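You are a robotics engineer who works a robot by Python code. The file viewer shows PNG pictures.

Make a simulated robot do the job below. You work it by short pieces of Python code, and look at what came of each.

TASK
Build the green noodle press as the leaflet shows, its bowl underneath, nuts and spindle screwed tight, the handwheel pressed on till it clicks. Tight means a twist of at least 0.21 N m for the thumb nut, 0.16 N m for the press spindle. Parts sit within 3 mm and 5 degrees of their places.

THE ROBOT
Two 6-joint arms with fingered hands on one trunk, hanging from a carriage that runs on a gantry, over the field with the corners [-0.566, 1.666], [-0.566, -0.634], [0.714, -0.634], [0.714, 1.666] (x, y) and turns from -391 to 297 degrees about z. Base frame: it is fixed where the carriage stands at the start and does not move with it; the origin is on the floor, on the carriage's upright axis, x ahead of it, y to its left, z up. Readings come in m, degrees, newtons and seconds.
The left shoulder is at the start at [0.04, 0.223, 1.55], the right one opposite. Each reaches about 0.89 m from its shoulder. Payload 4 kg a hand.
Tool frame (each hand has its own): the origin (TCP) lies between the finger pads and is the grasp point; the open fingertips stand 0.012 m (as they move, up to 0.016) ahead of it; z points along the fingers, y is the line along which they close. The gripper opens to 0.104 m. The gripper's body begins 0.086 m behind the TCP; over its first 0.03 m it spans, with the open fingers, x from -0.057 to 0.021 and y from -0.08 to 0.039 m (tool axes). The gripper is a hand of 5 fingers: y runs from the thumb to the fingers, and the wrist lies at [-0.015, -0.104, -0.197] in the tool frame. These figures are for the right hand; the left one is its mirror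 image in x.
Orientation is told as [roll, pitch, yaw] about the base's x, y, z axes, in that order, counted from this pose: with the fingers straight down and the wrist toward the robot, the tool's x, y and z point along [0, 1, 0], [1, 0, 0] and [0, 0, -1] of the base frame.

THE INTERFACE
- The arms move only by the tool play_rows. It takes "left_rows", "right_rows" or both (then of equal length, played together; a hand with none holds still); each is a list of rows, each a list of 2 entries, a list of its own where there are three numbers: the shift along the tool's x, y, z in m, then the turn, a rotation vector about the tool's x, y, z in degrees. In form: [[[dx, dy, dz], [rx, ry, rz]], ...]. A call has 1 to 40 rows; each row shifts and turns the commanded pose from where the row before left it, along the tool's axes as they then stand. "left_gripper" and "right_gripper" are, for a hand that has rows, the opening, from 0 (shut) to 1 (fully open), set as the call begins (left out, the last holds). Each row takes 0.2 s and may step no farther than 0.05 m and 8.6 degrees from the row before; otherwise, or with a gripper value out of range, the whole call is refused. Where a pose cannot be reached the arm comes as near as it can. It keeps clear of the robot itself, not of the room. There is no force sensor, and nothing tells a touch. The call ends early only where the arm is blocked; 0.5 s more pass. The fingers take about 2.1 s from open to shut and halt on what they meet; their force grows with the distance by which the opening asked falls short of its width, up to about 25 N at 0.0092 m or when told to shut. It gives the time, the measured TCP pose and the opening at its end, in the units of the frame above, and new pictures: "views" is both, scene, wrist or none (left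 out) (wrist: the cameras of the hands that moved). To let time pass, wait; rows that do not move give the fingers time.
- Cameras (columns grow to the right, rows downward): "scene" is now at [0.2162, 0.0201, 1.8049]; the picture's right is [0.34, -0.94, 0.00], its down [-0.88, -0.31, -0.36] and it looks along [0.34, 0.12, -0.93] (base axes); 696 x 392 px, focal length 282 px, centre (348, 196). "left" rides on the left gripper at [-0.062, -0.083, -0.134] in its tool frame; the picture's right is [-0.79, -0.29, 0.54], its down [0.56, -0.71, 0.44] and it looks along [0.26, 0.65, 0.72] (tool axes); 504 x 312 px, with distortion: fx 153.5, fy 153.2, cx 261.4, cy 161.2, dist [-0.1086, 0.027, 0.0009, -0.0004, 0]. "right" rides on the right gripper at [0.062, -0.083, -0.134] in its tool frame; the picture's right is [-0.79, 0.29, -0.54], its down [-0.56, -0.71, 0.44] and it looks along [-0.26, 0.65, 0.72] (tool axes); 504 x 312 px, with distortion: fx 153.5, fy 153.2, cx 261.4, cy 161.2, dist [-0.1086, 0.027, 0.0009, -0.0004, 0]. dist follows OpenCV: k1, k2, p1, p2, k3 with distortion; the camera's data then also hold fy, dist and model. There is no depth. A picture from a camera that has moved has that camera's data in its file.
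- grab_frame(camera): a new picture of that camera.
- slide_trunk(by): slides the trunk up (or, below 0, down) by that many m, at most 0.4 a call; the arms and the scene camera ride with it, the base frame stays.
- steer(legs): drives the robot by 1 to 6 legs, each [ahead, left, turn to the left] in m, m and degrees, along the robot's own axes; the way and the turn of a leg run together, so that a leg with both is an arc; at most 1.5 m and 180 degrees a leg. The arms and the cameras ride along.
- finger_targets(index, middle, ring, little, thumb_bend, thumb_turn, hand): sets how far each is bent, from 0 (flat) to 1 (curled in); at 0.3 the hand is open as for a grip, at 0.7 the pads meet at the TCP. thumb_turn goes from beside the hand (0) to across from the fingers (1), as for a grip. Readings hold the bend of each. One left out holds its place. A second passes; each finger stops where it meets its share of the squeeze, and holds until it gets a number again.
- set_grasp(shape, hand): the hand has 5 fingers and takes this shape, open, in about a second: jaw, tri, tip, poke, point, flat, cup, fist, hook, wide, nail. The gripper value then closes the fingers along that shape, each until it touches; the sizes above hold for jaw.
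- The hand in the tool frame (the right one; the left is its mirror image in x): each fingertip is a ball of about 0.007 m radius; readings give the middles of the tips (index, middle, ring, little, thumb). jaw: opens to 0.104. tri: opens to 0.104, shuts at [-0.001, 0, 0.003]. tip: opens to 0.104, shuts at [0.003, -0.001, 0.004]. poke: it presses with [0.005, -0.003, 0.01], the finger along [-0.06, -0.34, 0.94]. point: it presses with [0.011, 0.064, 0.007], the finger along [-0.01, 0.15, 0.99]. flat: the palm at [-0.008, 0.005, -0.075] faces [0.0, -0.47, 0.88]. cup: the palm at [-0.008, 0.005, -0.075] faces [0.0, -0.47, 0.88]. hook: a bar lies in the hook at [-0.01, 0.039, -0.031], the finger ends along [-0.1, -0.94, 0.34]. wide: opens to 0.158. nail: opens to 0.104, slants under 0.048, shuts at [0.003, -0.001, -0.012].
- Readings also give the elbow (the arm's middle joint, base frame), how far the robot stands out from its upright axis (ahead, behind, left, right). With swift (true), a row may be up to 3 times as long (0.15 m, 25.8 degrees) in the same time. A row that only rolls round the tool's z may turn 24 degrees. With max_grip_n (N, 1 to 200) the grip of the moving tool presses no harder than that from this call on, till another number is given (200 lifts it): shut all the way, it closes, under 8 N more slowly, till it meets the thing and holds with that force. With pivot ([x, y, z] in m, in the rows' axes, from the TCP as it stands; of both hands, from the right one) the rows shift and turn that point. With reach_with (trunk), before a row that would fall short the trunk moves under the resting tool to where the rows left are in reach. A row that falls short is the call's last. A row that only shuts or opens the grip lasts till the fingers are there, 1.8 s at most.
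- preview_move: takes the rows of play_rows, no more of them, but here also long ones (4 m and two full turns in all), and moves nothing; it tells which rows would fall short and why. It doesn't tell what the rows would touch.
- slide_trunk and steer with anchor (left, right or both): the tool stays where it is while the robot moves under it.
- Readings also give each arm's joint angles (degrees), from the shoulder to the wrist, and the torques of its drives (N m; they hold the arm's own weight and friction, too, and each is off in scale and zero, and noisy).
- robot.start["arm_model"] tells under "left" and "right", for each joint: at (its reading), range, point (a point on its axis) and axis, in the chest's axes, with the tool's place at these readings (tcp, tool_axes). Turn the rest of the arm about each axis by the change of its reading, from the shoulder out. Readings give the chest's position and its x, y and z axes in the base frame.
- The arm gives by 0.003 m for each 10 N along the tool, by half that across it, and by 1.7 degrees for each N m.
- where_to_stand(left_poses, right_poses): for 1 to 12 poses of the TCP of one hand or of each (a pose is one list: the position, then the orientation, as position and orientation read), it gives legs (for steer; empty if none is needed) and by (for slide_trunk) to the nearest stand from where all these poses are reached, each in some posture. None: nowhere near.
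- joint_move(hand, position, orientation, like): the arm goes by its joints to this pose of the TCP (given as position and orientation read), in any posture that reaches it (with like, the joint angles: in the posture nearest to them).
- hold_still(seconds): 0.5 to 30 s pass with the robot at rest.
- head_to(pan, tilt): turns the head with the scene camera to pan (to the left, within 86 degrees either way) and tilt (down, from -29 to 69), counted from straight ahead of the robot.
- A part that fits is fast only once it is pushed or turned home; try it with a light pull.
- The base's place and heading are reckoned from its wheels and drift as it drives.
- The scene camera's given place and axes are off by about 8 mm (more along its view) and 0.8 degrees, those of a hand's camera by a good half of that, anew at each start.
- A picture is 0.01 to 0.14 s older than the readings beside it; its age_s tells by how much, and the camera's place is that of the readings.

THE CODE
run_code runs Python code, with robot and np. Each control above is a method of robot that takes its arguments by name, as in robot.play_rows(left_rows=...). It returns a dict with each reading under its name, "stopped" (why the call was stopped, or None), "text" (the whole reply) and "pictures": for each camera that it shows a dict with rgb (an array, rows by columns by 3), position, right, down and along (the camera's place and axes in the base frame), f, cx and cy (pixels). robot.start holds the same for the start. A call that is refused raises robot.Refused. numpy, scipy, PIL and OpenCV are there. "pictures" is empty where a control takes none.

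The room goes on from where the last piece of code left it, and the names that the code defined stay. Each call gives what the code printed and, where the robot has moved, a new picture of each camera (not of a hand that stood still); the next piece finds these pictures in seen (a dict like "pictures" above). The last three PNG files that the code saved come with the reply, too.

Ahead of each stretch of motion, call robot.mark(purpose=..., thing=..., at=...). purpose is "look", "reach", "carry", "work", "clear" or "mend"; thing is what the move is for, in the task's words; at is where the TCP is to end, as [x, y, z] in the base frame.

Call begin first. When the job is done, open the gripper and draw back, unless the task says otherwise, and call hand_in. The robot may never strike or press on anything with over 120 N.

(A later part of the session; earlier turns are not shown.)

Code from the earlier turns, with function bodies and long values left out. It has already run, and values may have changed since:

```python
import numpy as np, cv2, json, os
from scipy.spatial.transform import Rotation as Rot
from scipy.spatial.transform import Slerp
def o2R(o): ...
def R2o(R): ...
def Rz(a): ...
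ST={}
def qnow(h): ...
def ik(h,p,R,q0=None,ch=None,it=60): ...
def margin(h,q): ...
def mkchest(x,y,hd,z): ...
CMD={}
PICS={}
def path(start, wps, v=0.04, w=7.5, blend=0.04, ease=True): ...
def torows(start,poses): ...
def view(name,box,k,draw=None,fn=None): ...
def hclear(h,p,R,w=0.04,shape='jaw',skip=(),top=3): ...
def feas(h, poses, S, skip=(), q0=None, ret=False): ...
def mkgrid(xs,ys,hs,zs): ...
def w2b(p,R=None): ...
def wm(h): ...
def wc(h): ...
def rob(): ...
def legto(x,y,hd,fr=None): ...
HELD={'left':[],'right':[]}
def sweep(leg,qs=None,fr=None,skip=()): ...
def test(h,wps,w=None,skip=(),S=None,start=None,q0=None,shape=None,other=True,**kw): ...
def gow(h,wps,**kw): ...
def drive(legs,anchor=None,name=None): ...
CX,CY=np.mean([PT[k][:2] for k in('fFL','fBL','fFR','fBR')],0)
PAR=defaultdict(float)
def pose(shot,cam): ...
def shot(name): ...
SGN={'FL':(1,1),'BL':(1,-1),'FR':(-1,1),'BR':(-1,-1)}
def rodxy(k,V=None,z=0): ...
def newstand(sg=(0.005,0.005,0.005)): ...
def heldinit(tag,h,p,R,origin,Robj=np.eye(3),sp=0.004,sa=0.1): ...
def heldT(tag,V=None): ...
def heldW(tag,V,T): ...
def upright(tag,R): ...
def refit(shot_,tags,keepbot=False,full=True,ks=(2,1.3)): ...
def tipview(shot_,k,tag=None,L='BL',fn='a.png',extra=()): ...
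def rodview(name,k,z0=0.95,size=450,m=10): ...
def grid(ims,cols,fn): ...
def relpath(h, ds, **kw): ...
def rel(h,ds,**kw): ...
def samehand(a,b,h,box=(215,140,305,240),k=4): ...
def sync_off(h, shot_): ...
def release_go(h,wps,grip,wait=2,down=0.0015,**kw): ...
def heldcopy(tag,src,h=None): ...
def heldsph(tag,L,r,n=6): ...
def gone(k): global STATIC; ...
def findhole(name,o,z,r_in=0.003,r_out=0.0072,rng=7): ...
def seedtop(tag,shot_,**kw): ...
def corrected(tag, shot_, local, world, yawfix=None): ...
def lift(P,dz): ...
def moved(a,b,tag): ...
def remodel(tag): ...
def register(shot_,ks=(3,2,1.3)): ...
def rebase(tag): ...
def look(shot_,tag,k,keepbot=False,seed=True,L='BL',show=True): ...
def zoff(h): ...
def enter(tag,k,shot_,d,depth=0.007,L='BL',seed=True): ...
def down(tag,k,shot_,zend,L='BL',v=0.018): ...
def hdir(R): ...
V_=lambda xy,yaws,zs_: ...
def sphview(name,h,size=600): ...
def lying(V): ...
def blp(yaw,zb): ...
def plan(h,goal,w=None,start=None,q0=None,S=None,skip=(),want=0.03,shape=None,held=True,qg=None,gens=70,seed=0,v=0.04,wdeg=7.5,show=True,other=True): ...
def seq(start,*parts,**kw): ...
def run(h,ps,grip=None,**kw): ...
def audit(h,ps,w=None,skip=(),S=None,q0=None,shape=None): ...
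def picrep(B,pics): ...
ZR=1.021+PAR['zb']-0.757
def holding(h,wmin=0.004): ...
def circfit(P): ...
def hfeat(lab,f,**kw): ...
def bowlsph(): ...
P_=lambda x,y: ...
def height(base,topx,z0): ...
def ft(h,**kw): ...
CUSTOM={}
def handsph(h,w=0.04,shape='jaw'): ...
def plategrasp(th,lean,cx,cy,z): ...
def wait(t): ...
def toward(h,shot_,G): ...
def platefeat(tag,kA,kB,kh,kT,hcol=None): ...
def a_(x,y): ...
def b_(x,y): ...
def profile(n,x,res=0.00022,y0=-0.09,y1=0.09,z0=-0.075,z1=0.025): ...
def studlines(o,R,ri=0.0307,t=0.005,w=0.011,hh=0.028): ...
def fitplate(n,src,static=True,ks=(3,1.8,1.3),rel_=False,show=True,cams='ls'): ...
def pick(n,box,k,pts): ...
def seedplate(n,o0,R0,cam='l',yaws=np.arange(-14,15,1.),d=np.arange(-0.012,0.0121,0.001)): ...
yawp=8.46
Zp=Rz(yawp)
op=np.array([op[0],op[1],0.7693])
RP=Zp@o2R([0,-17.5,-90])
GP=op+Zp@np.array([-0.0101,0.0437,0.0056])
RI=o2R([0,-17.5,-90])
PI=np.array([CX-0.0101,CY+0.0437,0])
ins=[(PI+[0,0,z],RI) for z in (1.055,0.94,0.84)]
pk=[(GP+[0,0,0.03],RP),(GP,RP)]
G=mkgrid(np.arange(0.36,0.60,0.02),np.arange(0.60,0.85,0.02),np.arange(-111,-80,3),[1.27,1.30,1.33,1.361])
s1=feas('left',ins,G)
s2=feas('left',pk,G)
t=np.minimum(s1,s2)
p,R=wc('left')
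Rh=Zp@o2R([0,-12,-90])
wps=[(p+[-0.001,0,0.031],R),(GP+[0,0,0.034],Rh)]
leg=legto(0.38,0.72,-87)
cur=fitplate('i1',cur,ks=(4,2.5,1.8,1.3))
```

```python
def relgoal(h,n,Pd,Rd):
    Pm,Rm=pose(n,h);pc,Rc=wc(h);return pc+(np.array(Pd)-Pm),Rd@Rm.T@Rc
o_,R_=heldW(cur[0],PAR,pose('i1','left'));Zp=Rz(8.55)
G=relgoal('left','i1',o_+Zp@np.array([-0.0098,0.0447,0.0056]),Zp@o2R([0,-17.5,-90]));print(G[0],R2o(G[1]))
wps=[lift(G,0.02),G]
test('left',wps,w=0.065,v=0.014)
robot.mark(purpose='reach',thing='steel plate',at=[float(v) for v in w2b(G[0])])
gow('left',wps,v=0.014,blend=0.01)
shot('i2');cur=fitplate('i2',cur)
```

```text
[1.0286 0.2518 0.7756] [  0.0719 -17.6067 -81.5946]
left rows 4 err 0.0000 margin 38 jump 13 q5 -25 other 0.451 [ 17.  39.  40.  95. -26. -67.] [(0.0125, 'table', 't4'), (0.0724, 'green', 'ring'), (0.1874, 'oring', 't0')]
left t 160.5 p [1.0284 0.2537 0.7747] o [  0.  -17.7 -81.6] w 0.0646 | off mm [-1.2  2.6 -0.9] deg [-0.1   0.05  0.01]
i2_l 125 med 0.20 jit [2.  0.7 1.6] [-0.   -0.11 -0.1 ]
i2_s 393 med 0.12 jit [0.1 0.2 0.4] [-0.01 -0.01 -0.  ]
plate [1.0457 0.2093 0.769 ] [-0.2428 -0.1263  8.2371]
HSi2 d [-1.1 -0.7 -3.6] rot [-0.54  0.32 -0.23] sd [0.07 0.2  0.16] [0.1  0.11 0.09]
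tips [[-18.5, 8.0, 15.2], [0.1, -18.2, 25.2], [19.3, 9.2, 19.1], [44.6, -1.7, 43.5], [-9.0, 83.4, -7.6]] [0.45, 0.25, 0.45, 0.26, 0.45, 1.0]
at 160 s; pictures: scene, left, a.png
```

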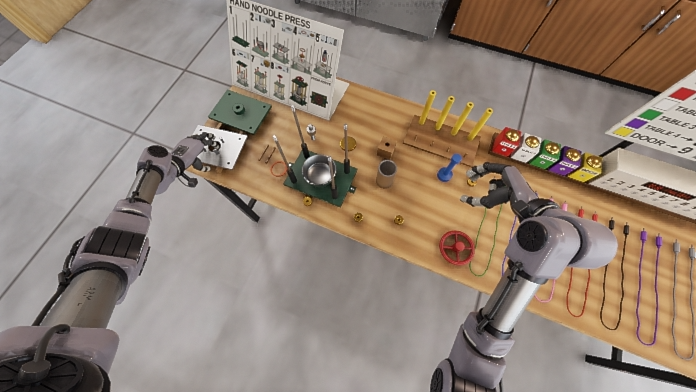

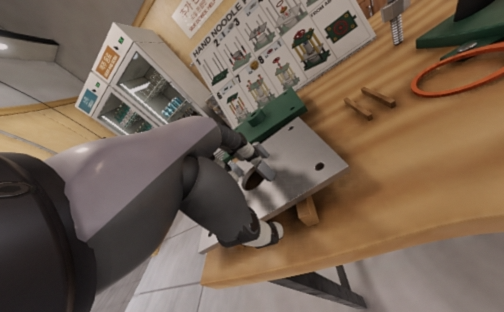

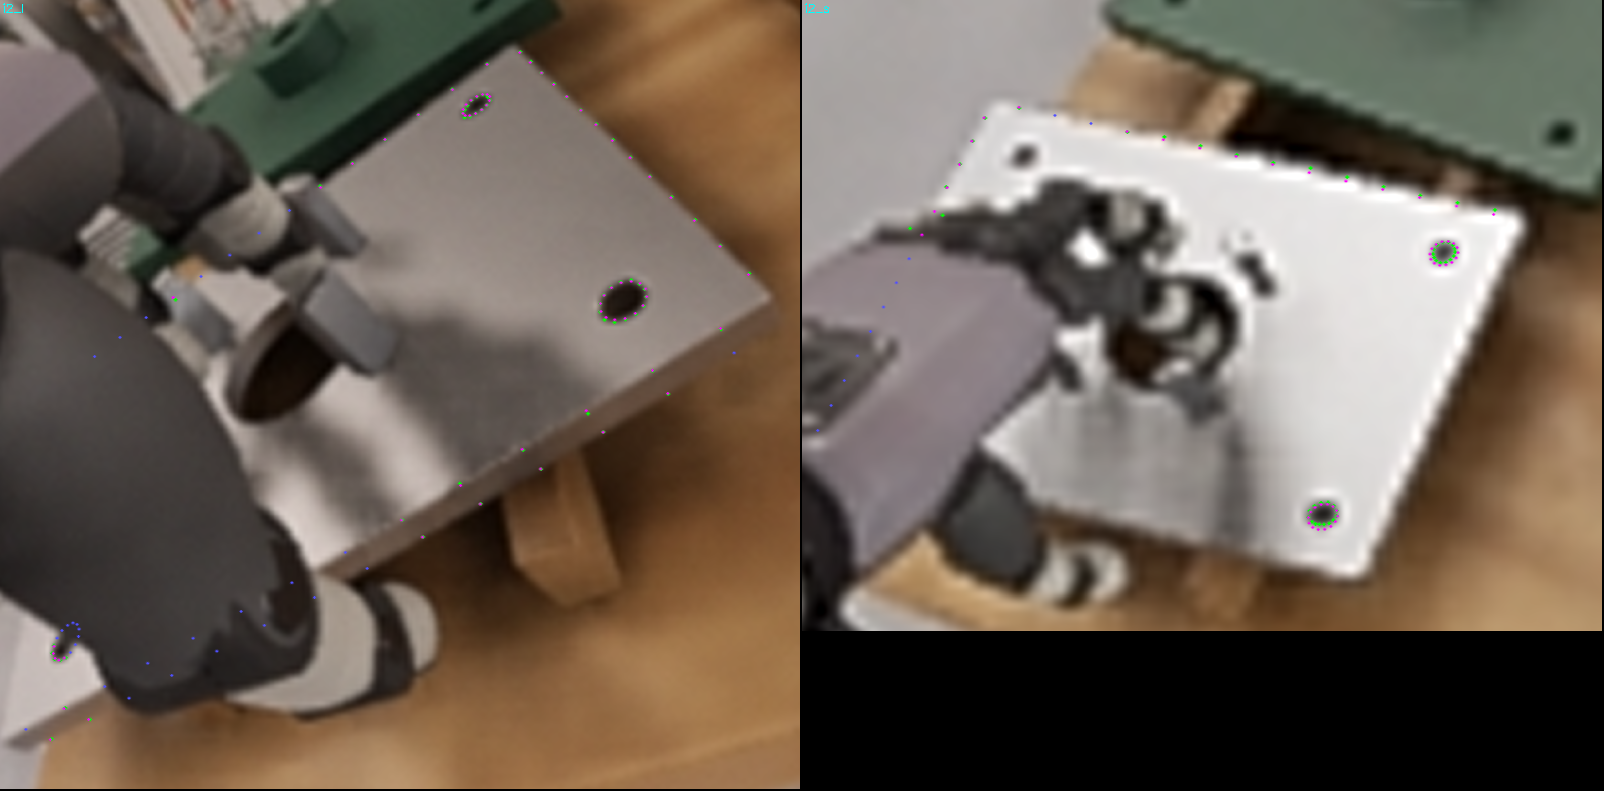

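```python
rel('left',[[0,-0.0005,-0.0025]],v=0.006)
ft('left',index=0.62,ring=0.62,thumb_bend=0.62)
shot('i3')
o_,R_=heldW(cur[0],PAR,pose('i2','left'));o_,R_=seedplate('i3',o_,Rz(8.4),yaws=np.arange(-8,9,1.))
heldinit('tmp','left',*pose('i3','left'),o_,R_)
cur=fitplate('i3',('tmp','i3'));print(ST['left_joint torques'])
```

```text
left t 161.5 p [1.0289 0.253  0.7724] o [  0.  -17.7 -81.6] w 0.0646 | off mm [-0.7  2.4 -0.7] deg [-0.1   0.05  0.01]
[0.5, 0.25, 0.51, 0.26, 0.41, 0.99] [[-7.9, 31.0, 5.9], [9.7, 67.8, 2.4], [28.8, 31.2, 2.5], [54.2, 57.5, -20.0], [-3.9, -26.9, 5.3]] 0.0441 None
seed 1.89 2.0 1.0408340855860843e-17 1.0408340855860843e-17
i3_l 131 med 0.15 jit [ 1.3 -0.1  1.1] [-0.05 -0.16 -0.08]
i3_s 386 med 0.12 jit [0.  0.1 0.4] [-0.01 -0.01 -0.  ]
plate [1.0481 0.2064 0.7689] [-0.3681 -0.296  10.4942]
HSi3 d [ 0.6 -2.9 -1.3] rot [-0.31 -0.12  0.17] sd [0.08 0.21 0.16] [0.1  0.11 0.09]
tips [[-17.0, 18.9, 8.3], [-0.8, -16.0, 22.4], [19.7, 18.1, 11.6], [44.3, -1.5, 40.8], [-10.6, 74.3, -7.9]] [0.5, 0.25, 0.51, 0.26, 0.41, 0.99]
[12.9, 13.35, -0.45, 4.14, -0.11, 0.37, 0.01]
at 163 s; pictures: scene, left, a.png
```

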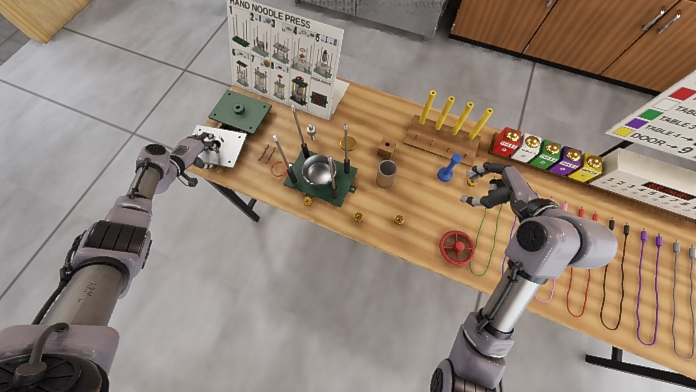

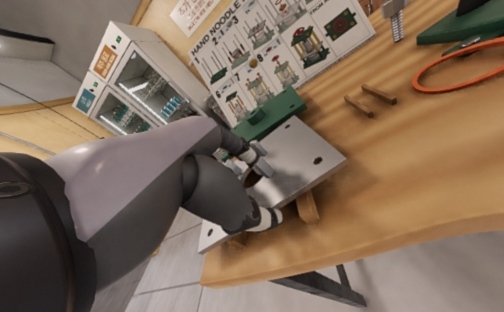

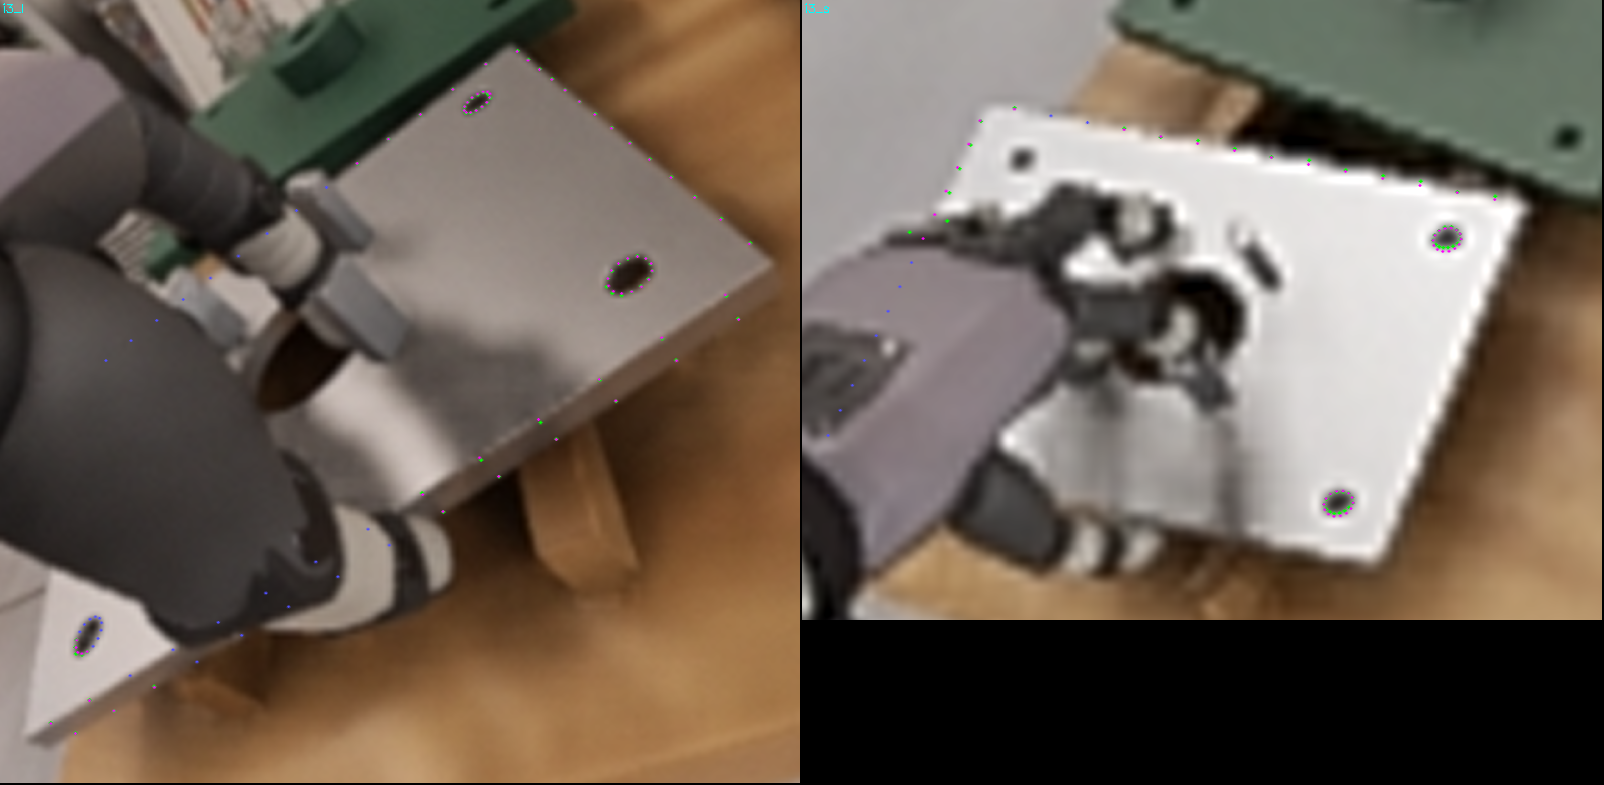

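```python
robot.mark(purpose='carry',thing='steel plate',at=[float(v) for v in w2b(np.array([CX-0.010,CY+0.044,1.04]))])
rel('left',[[0,0,0.018]],v=0.008)
shot('i4');prev=cur
cur=fitplate('i4',cur,rel_=True,ks=(4,2.5,1.8,1.3));print(ST['left_joint torques'])
```

```text
left t 164.4 p [1.0293 0.2517 0.7909] o [  0.1 -17.6 -81.6] w 0.0435 | off mm [-0.3  1.1 -0.2] deg [ 0.01 -0.03  0.04]
i4_l 127 med 0.14 jit [ 0.4 -0.4  1.3] [0.07 0.01 0.04]
i4_s 392 med 0.12 jit [0.1 0.2 0.4] [-0.01 -0.01 -0.02]
plate [1.0456 0.206  0.7867] [-1.1648  0.3842 10.9722]
HSi4 d [ 0.2  0.5 -0.5] rot [-0.55  0.53  0.14] sd [0.08 0.19 0.16] [0.1  0.11 0.09]
tips [[-17.2, 18.4, 8.8], [-1.3, -16.7, 22.7], [19.5, 17.5, 12.4], [43.8, -2.5, 41.6], [-10.5, 73.9, -6.8]] [0.5, 0.25, 0.51, 0.26, 0.62, 0.99]
[15.28, 17.26, -0.64, 6.65, -0.13, 1.17, -0.05]
at 164 s; pictures: scene, left, a.png
```

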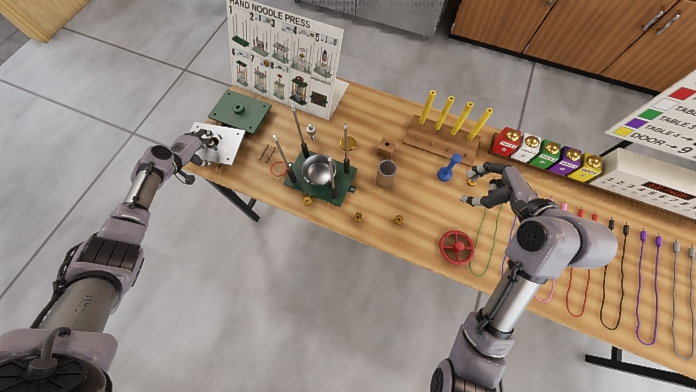

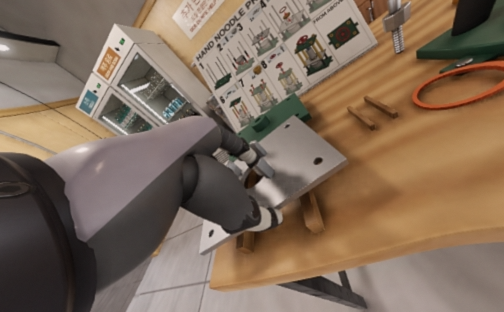

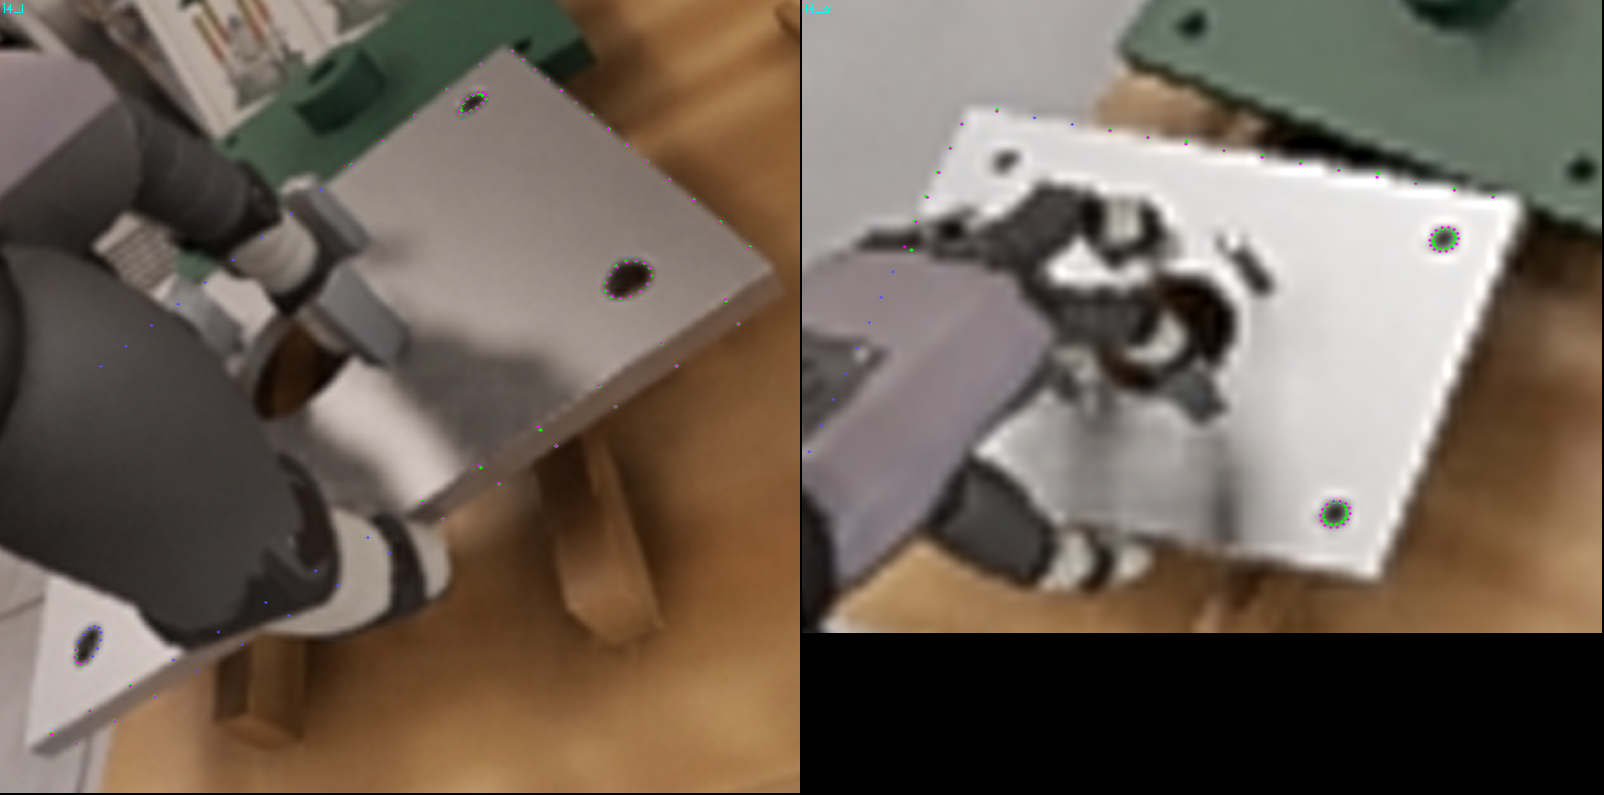

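```python
def handfor(tag,o_des,R_des=np.eye(3)):
    t,Ro=heldT(tag);Rh=R_des@Ro.T;return np.array(o_des)-Rh@t,Rh
def platesph(tag,A=0.0946,B=0.068,T=0.007):
    t,Ro=heldT(tag);return [(t+Ro@np.array([u,v,-T/2]),0.004) for u in np.linspace(-A,A,9) for v in np.linspace(-B,B,7) if abs(u)>A-1e-3 or abs(v)>B-1e-3]
CUSTOM.pop('left',None)
HELD['left']=platesph(cur[0])
ZH=ZR+0.007+0.009
G=relgoal('left','i4',*handfor(cur[0],[CX,CY,ZH]));print(G[0],R2o(G[1]))
p,R=wc('left')
Rm_=Slerp([0,1],Rot.from_matrix([R,G[1]]))([0.25,0.75]).as_matrix()
wps=[(p+[-0.02,0,0.11],Rm_[0]),(np.array([0.90,0.225,G[0][2]+0.018]),Rm_[1]),(G[0]+[0.02,0,0.012],G[1]),G]
q=test('left',wps,w=0.044,v=0.03,blend=0.05,shape='jaw')
print(robot.preview_move(left_rows=torows(CMD['left'],[w2b(*x) for x in path(wc('left'),wps,v=0.03,blend=0.05)]))['text'][:300])
```

```text
[0.6511 0.2127 1.04  ] [  0.5331 -16.4642 -92.7023]
left rows 20 err 0.0000 margin 18 jump 14 q5 -24 other 0.285 [  7.  -3. 125.   2. -78.  -6.] [(0.0134, 'rodFR', 'held'), (0.0135, 'rodFL', 'held'), (0.0146, 'rodBR', 'held')]
every row is in reach
left fingertips at the last pose, as now bent (base frame): [[0.643, 0.182, 1.043], [0.659, 0.147, 1.056], [0.68, 0.182, 1.047], [0.705, 0.161, 1.076], [0.65, 0.238, 1.027]]
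at 164 s; pictures: scene
```

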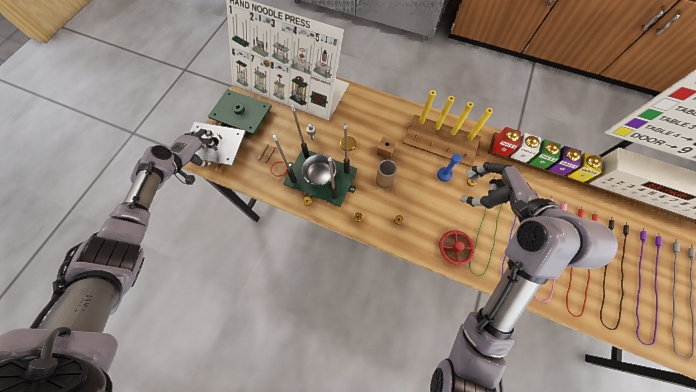

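```python
robot.mark(purpose='carry',thing='steel plate',at=[float(v) for v in w2b(G[0])])
gow('left',wps,v=0.03,blend=0.05)
shot('i5');prev=cur
cur=fitplate('i5',cur,rel_=True,ks=(4,2.5,1.8,1.3),cams='lsr')
def holeoffs(cur):
    o_,R_=heldW(cur[0],PAR,pose(cur[1],'left'))
    for k,(su,sv) in SGN.items():
        X=o_+R_@np.array([su*PAR['dx'],sv*PAR['dy'],-0.007]);print(k,((X-rodxy(k,z=ZR))*1000).round(1),end='  ')
    print()
holeoffs(cur)
view('i5_l',(130,40,450,312),4,fn='b.png')
```

```text
left t 168.9 p [0.6527 0.2132 1.0396] o [  0.7 -16.4 -92.9] w 0.0433 | off mm [ 0.7  0.9 -0.4] deg [ 0.06 -0.16 -0.11]
i5_l 351 med 0.18 jit [ 2.2 -0.7  0. ] [-0.03 -0.02 -0.08]
i5_s 315 med 0.12 jit [-0.1  0.   0.1] [-0.   -0.03 -0.01]
i5_r 364 med 0.20 jit [ 0.7 -0.8  0.8] [0.02 0.1  0.01]
plate [0.6619 0.1646 1.0335] [-0.9483 -0.1694  0.2284]
HSi5 d [0.4 0.1 0.1] rot [-0.84  0.    0.41] sd [0.08 0.15 0.12] [0.06 0.05 0.06]
tips [[-17.2, 18.6, 8.5], [-1.8, -17.1, 22.3], [18.6, 18.2, 13.5], [43.3, -3.5, 41.5], [-10.4, 74.0, -5.8]] [0.5, 0.25, 0.52, 0.26, 0.62, 0.99]
FL [ 2.8 -0.2  7.2]  BL [ 3.3 -0.2  8.9]  FR [ 2.8 -0.9  6.8]  BR [ 3.3 -0.9  8.4]
at 169 s; pictures: scene, left, a.png, b.png
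```

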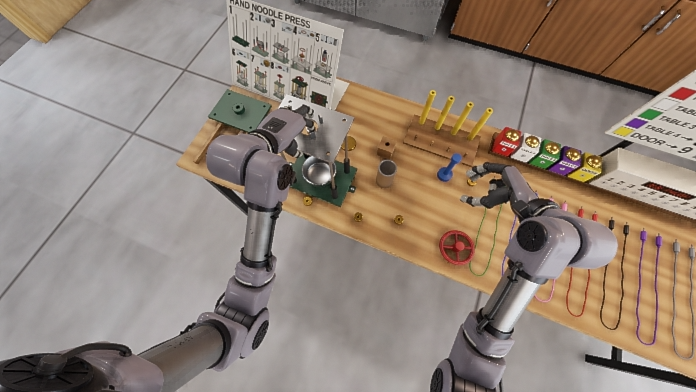

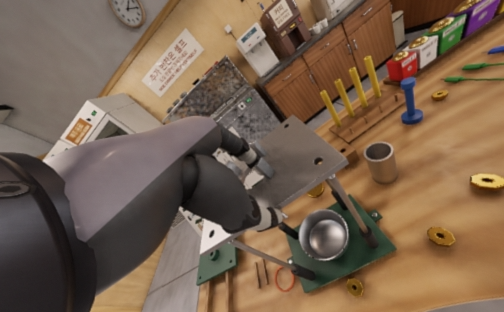

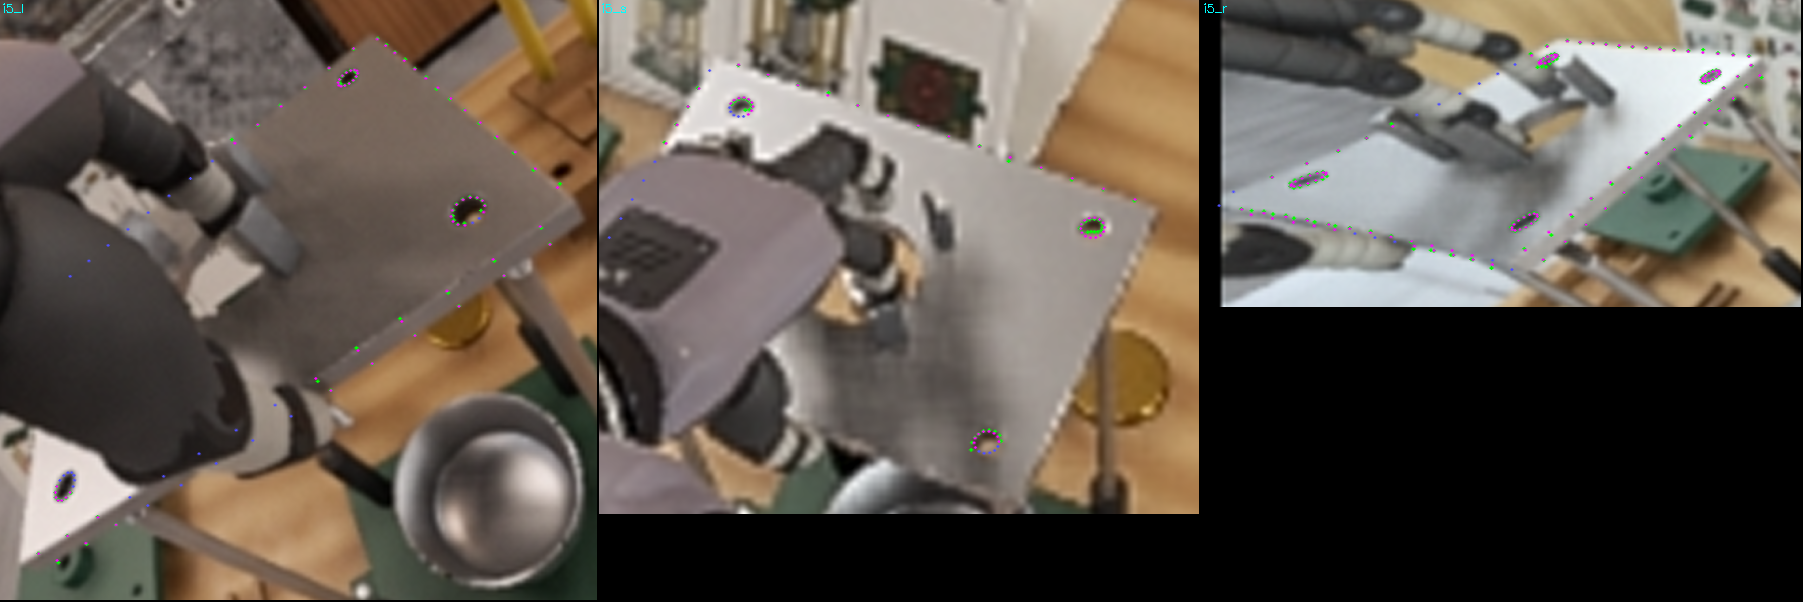

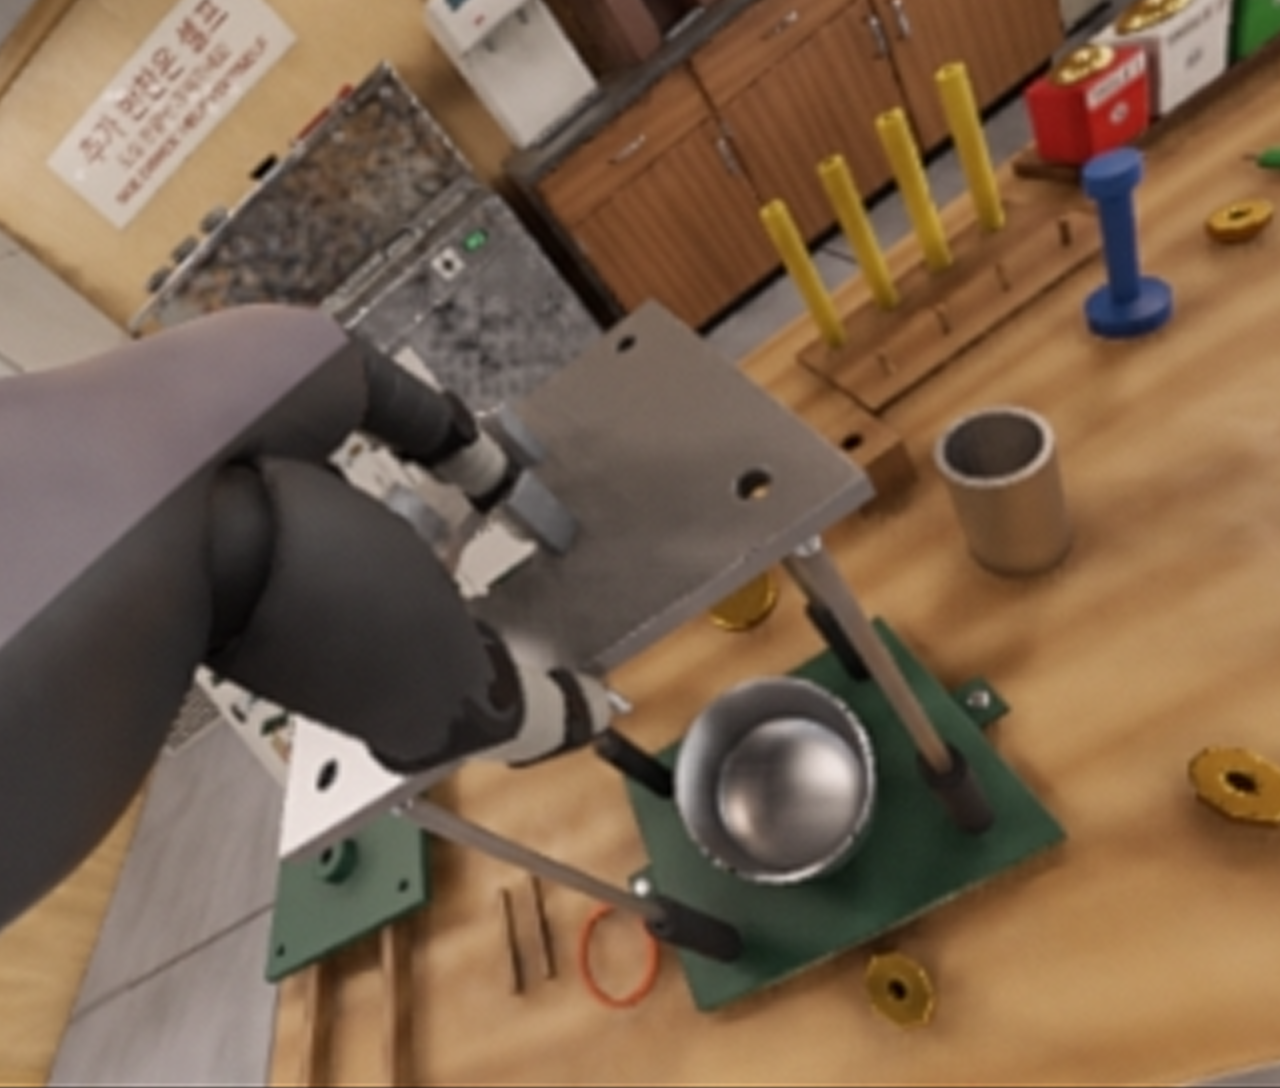

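```python
G=relgoal('left','i5',*handfor(cur[0],[CX,CY,ZR+0.007+0.0035]));print(G[0]-wc('left')[0],R2o(G[1]))
gow('left',[G],v=0.004,w=1)
shot('i6');prev=cur
cur=fitplate('i6',cur,rel_=True,ks=(2.5,1.8,1.3),cams='lsr');holeoffs(cur)
```

```text
[-0.0028  0.0004 -0.0035] [  0.3092 -15.5252 -92.869 ]
left t 169.8 p [0.6516 0.2121 1.0372] o [  0.2 -15.8 -92.7] w 0.0433 | off mm [ 2.4 -0.6  0.7] deg [-0.27  0.12  0.18]
i6_l 344 med 0.17 jit [ 1.5  0.2 -0.2] [-0.06 -0.04 -0.12]
i6_s 310 med 0.13 jit [-0.2 -0.   0.2] [-0.01 -0.03 -0.02]
i6_r 368 med 0.20 jit [ 0.3 -0.7  0.5] [-0.02  0.02  0.04]
plate [0.6595 0.1645 1.0305] [-0.3712  0.1687  0.2528]
HSi6 d [-0.1 -0.1  0.1] rot [-0.03 -0.08  0.04] sd [0.08 0.15 0.12] [0.06 0.06 0.06]
tips [[-17.1, 18.7, 8.5], [-1.7, -17.0, 22.3], [18.7, 18.3, 13.4], [43.5, -3.5, 41.4], [-10.3, 74.1, -5.8]] [0.5, 0.25, 0.52, 0.26, 0.62, 0.99]
FL [ 0.5 -0.3  4.2]  BL [ 1.  -0.3  4.9]  FR [ 0.5 -1.   4.7]  BR [ 1.  -1.   5.3]
at 170 s; pictures: scene, a.png
```

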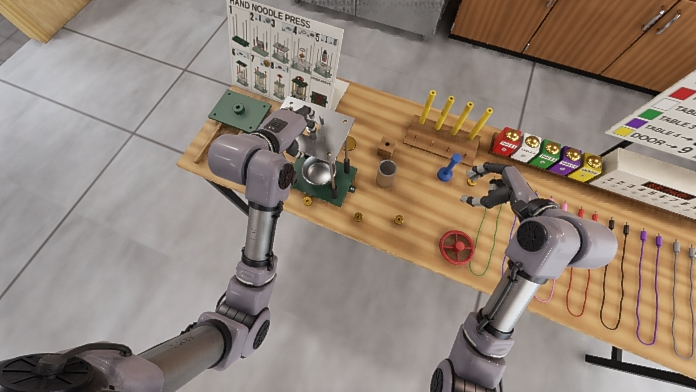

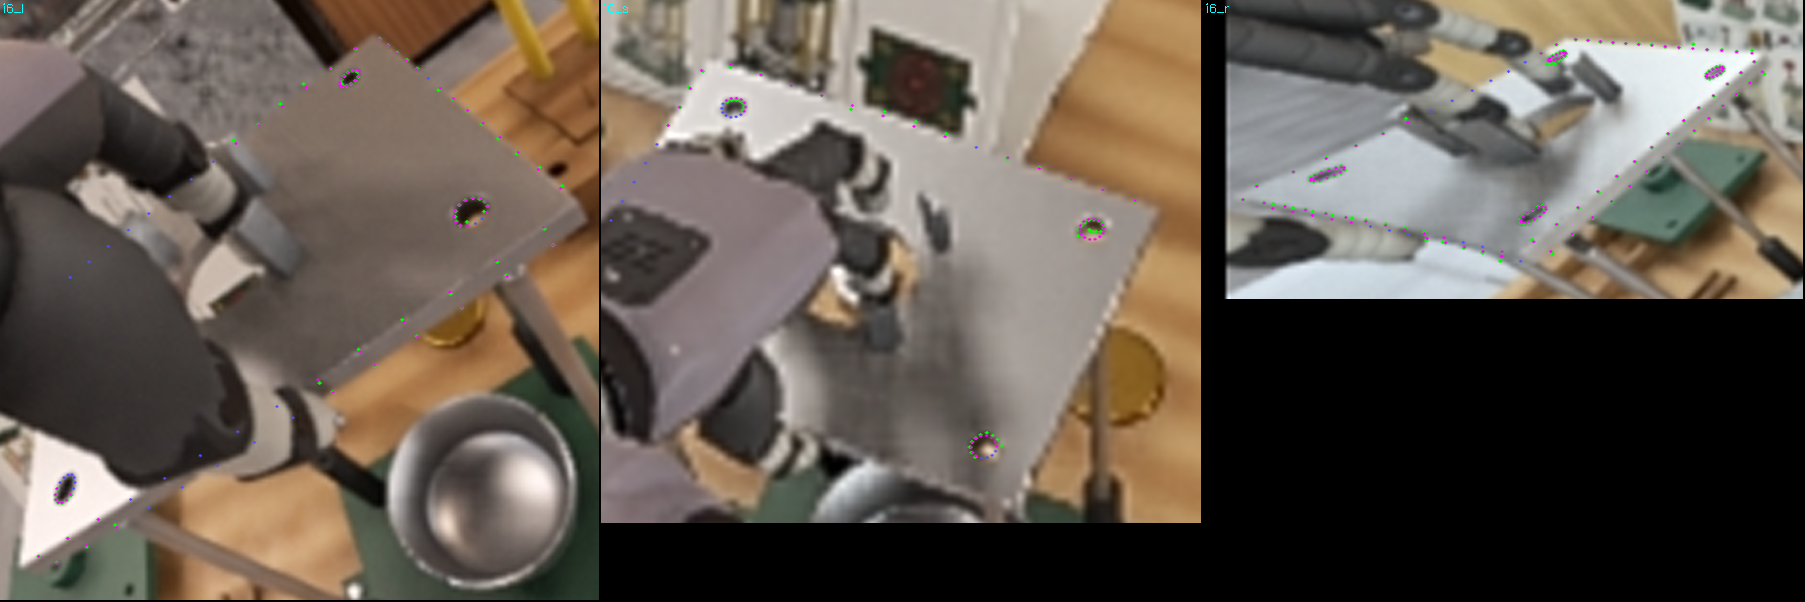

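```python
G=relgoal('left','i6',*handfor(cur[0],[CX+0.0001,CY-0.0001,ZR+0.007+0.002]));print(G[0]-wc('left')[0],R2o(G[1]))
robot.mark(purpose='carry',thing='steel plate',at=[float(v) for v in w2b(G[0]-[0,0,0.19])])
gow('left',[G,lift(G,-0.008)],v=0.0035,w=1,blend=0.001)
shot('i7');prev=cur
cur=fitplate('i7',cur,rel_=True,ks=(3,1.8,1.3),cams='lsr');holeoffs(cur);print(ST['left_joint torques'],PICS['i6_l']['st']['left_joint torques'])
```

```text
[-0.0004  0.0005 -0.0025] [  0.4637 -15.1457 -93.1627]
left t 171.2 p [0.6487 0.213  1.0251] o [  0.2 -15.3 -93.2] w 0.0433 | off mm [-0.1 -0.1 -0.9] deg [-0.14  0.26 -0.07]
i7_l 314 med 0.19 jit [ 1.9 -0.4  0.8] [-0.   -0.02 -0.17]
i7_s 315 med 0.14 jit [-0.   0.3  0.1] [-0.01 -0.02 -0.02]
i7_r 341 med 0.19 jit [ 0.6 -0.5  1.1] [-0.02  0.09  0.02]
plate [0.6577 0.1647 1.0193] [ 0.3196  0.3116 -0.2505]
HSi7 d [0.  0.2 0.3] rot [ 0.15  0.16 -0.  ] sd [0.08 0.16 0.15] [0.07 0.07 0.06]
tips [[-17.1, 18.5, 8.1], [-1.7, -17.2, 22.0], [18.7, 18.1, 13.1], [43.4, -3.6, 41.2], [-10.3, 73.8, -6.4]] [0.5, 0.25, 0.52, 0.26, 0.62, 0.99]
FL [-1.  -0.6 -6.6]  BL [-1.4 -0.6 -7.2]  FR [-1.  -0.1 -5.8]  BR [-1.4 -0.1 -6.3]  
[15.36, -0.08, -0.53, 8.92, -0.79, 2.08, -0.04] [15.07, 0.02, -0.45, 8.78, -0.76, 2.15, -0.03]
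at 171 s; pictures: scene, left, a.png
```

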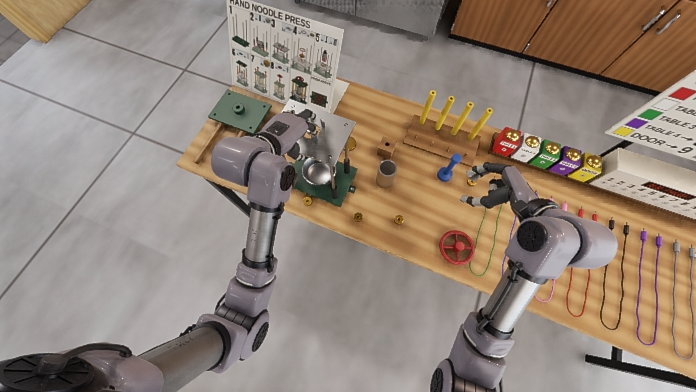

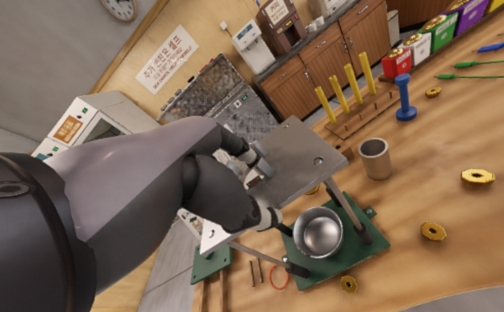

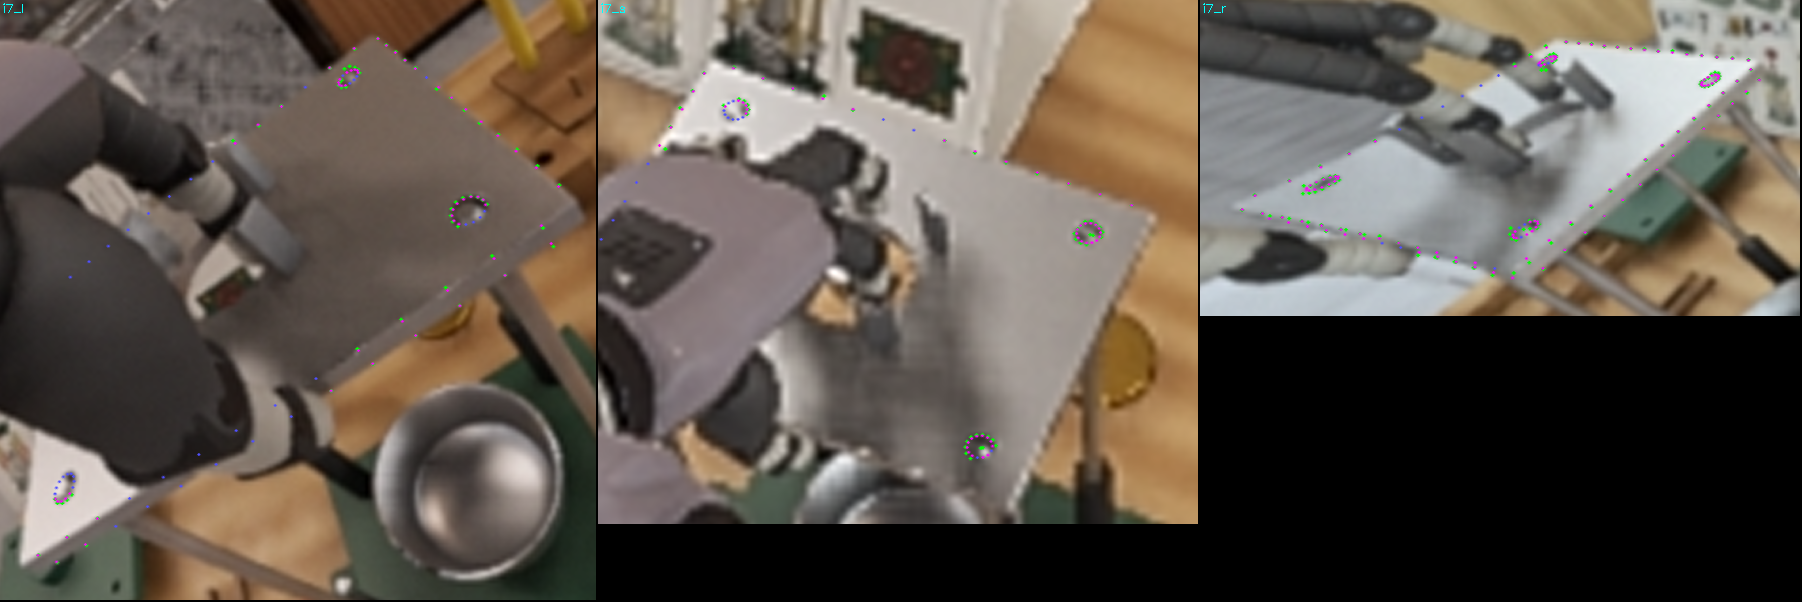

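```python
rel('left',[[0.0008,0.0003,-0.004],[0.0008,0.0003,-0.04]],v=0.008,blend=0.002)
shot('i8');prev=cur
cur=fitplate('i8',cur,rel_=True,ks=(3,1.8,1.3),cams='lsr');holeoffs(cur);print(ST['left_joint torques'])
```

```text
left t 172.9 p [0.6506 0.2139 0.9853] o [  0.2 -15.3 -93.3] w 0.0435 | off mm [ 1.   0.5 -0.7] deg [-0.14  0.26 -0.17]
i8_l 298 med 0.18 jit [ 1.3 -0.8 -0.5] [-0.01 -0.02 -0.04]
i8_s 300 med 0.11 jit [0.1 0.  0.4] [-0.01 -0.02 -0.02]
i8_r 320 med 0.21 jit [ 0.4 -0.5  0.5] [-0.05  0.03  0.02]
plate [0.6586 0.1648 0.9793] [-0.1372 -0.2113  0.0553]
HSi8 d [0.  0.2 0.1] rot [-0.46 -0.51  0.3 ] sd [0.08 0.15 0.15] [0.08 0.07 0.06]
tips [[-17.0, 18.3, 8.3], [-1.7, -17.6, 21.8], [18.8, 17.7, 13.0], [43.7, -4.4, 40.7], [-10.0, 73.7, -5.8]] [0.5, 0.25, 0.52, 0.26, 0.62, 0.99]
FL [ -0.2  -0.2 -46.3]  BL [ -0.1  -0.2 -46. ]  FR [ -0.2  -0.5 -46.8]  BR [ -0.1  -0.5 -46.6]  
[14.03, 0.01, -0.51, 9.26, -0.89, 2.19, -0.04]
at 173 s; pictures: scene, left, a.png
```

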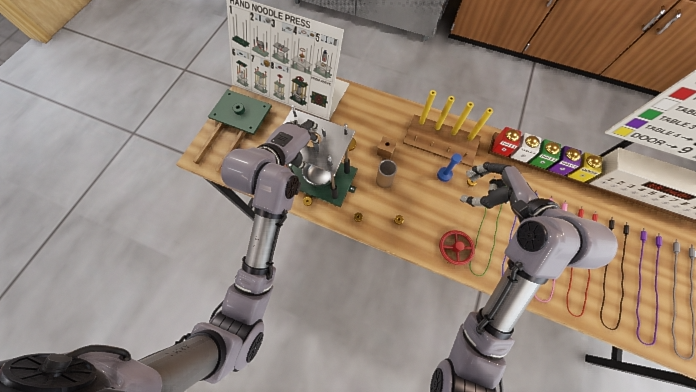

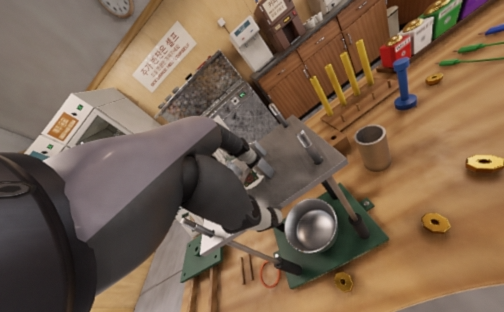

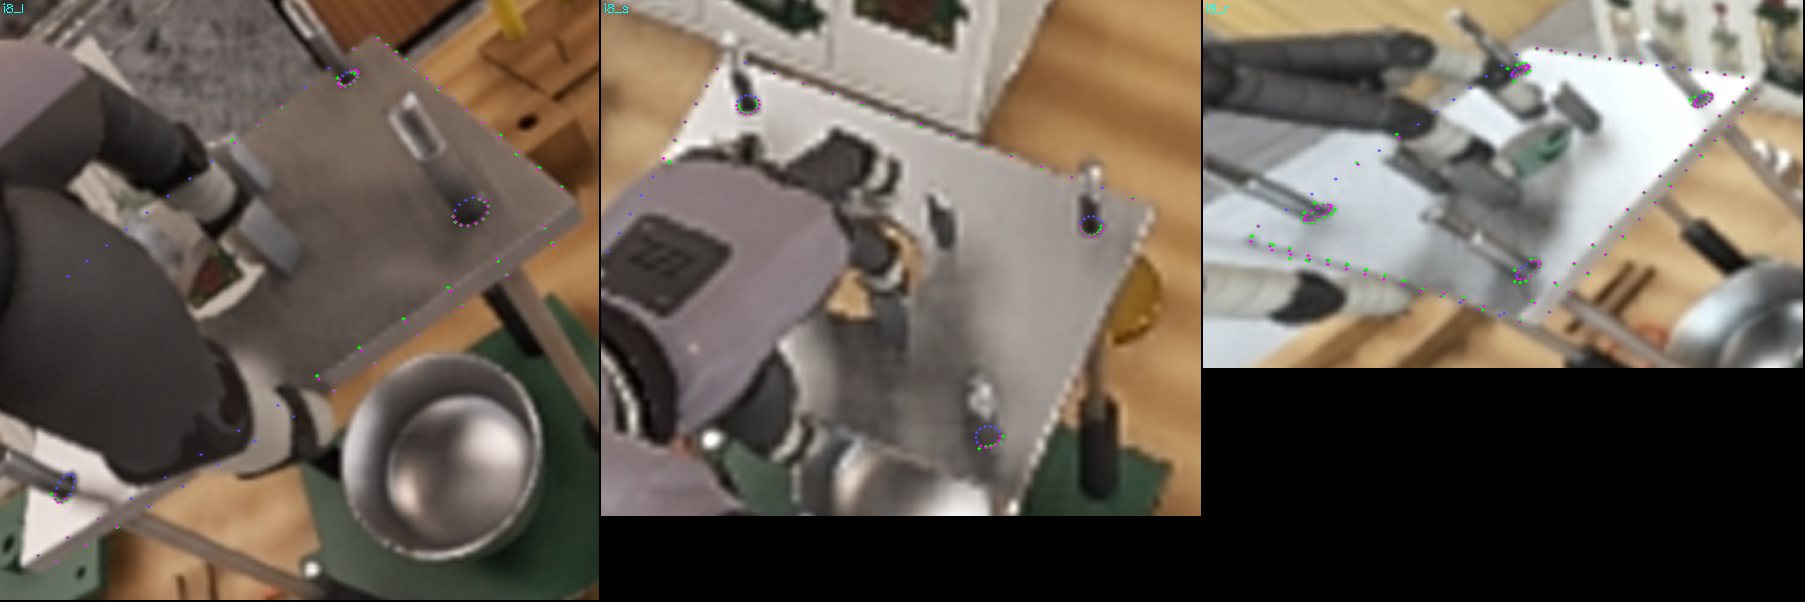

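```python
p,R=wc('left');Gd=(p+[0,0,-0.1425],R)
ps=path((p,R),[lift(Gd,0.008)],v=0.02)+path(lift(Gd,0.008),[Gd],v=0.004,ease=False)
audit('left',ps,w=0.044,shape='jaw',skip=())
HELD['left']=[]
audit('left',ps,w=0.044,shape='jaw',skip=())
robot.mark(purpose='carry',thing='steel plate',at=[float(v) for v in w2b(Gd[0])])
run('left',ps)
shot('i9');prev=cur
cur=fitplate('i9',cur,rel_=True,ks=(3,1.8,1.3),cams='lsr');holeoffs(cur);print(ST['left_joint torques'])
```

```text
left rows 11 err 0.0000 margin 20 jump 4 q5 -43 [ -2.  -2.  97.   5. -43.  -9.] [(0.0038, 'SBL', 'held'), (0.0046, 'SBR', 'held'), (0.0057, 'SFL', 'held')]
left rows 11 err 0.0000 margin 20 jump 4 q5 -43 [ -2.  -2.  97.   5. -43.  -9.] [(0.0228, 'rodFL', 'palm'), (0.0289, 'bowl', 't4'), (0.0374, 'rodFR', 'palm')]
left t 175.4 p [0.6504 0.2142 0.8449] o [  0.3 -15.4 -93.3] w 0.0427 | off mm [0.8 0.8 1.4] deg [-0.24  0.17 -0.14]
i9_l 240 med 0.19 jit [ 1.1 -0.9  0.9] [ 0.11  0.01 -0.06]
i9_s 353 med 0.12 jit [0.  0.1 0.4] [-0.01 -0.02 -0.02]
i9_r 335 med 0.20 jit [ 0.1 -1.   0.5] [ 0.02 -0.    0.05]
plate [0.6578 0.1651 0.839 ] [-1.1298 -0.2494  0.138 ]
HSi9 d [-0.   0.   0.3] rot [-1.02  0.03  0.08] sd [0.08 0.15 0.17] [0.12 0.11 0.07]
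tips [[-16.9, 18.1, 8.3], [-1.7, -18.0, 21.2], [18.9, 17.4, 13.0], [43.7, -5.2, 40.3], [-9.8, 73.8, -4.8]] [0.5, 0.25, 0.52, 0.26, 0.62, 0.99]
FL [  -1.1    0.1 -187.4]  BL [  -0.8    0.1 -185.4]  FR [  -1.1   -0.3 -188.1]  BR [  -0.8   -0.3 -186.1]  
[11.46, -0.2, -0.55, 9.15, -0.86, 1.61, -0.07]
at 175 s; pictures: scene, left, a.png
```

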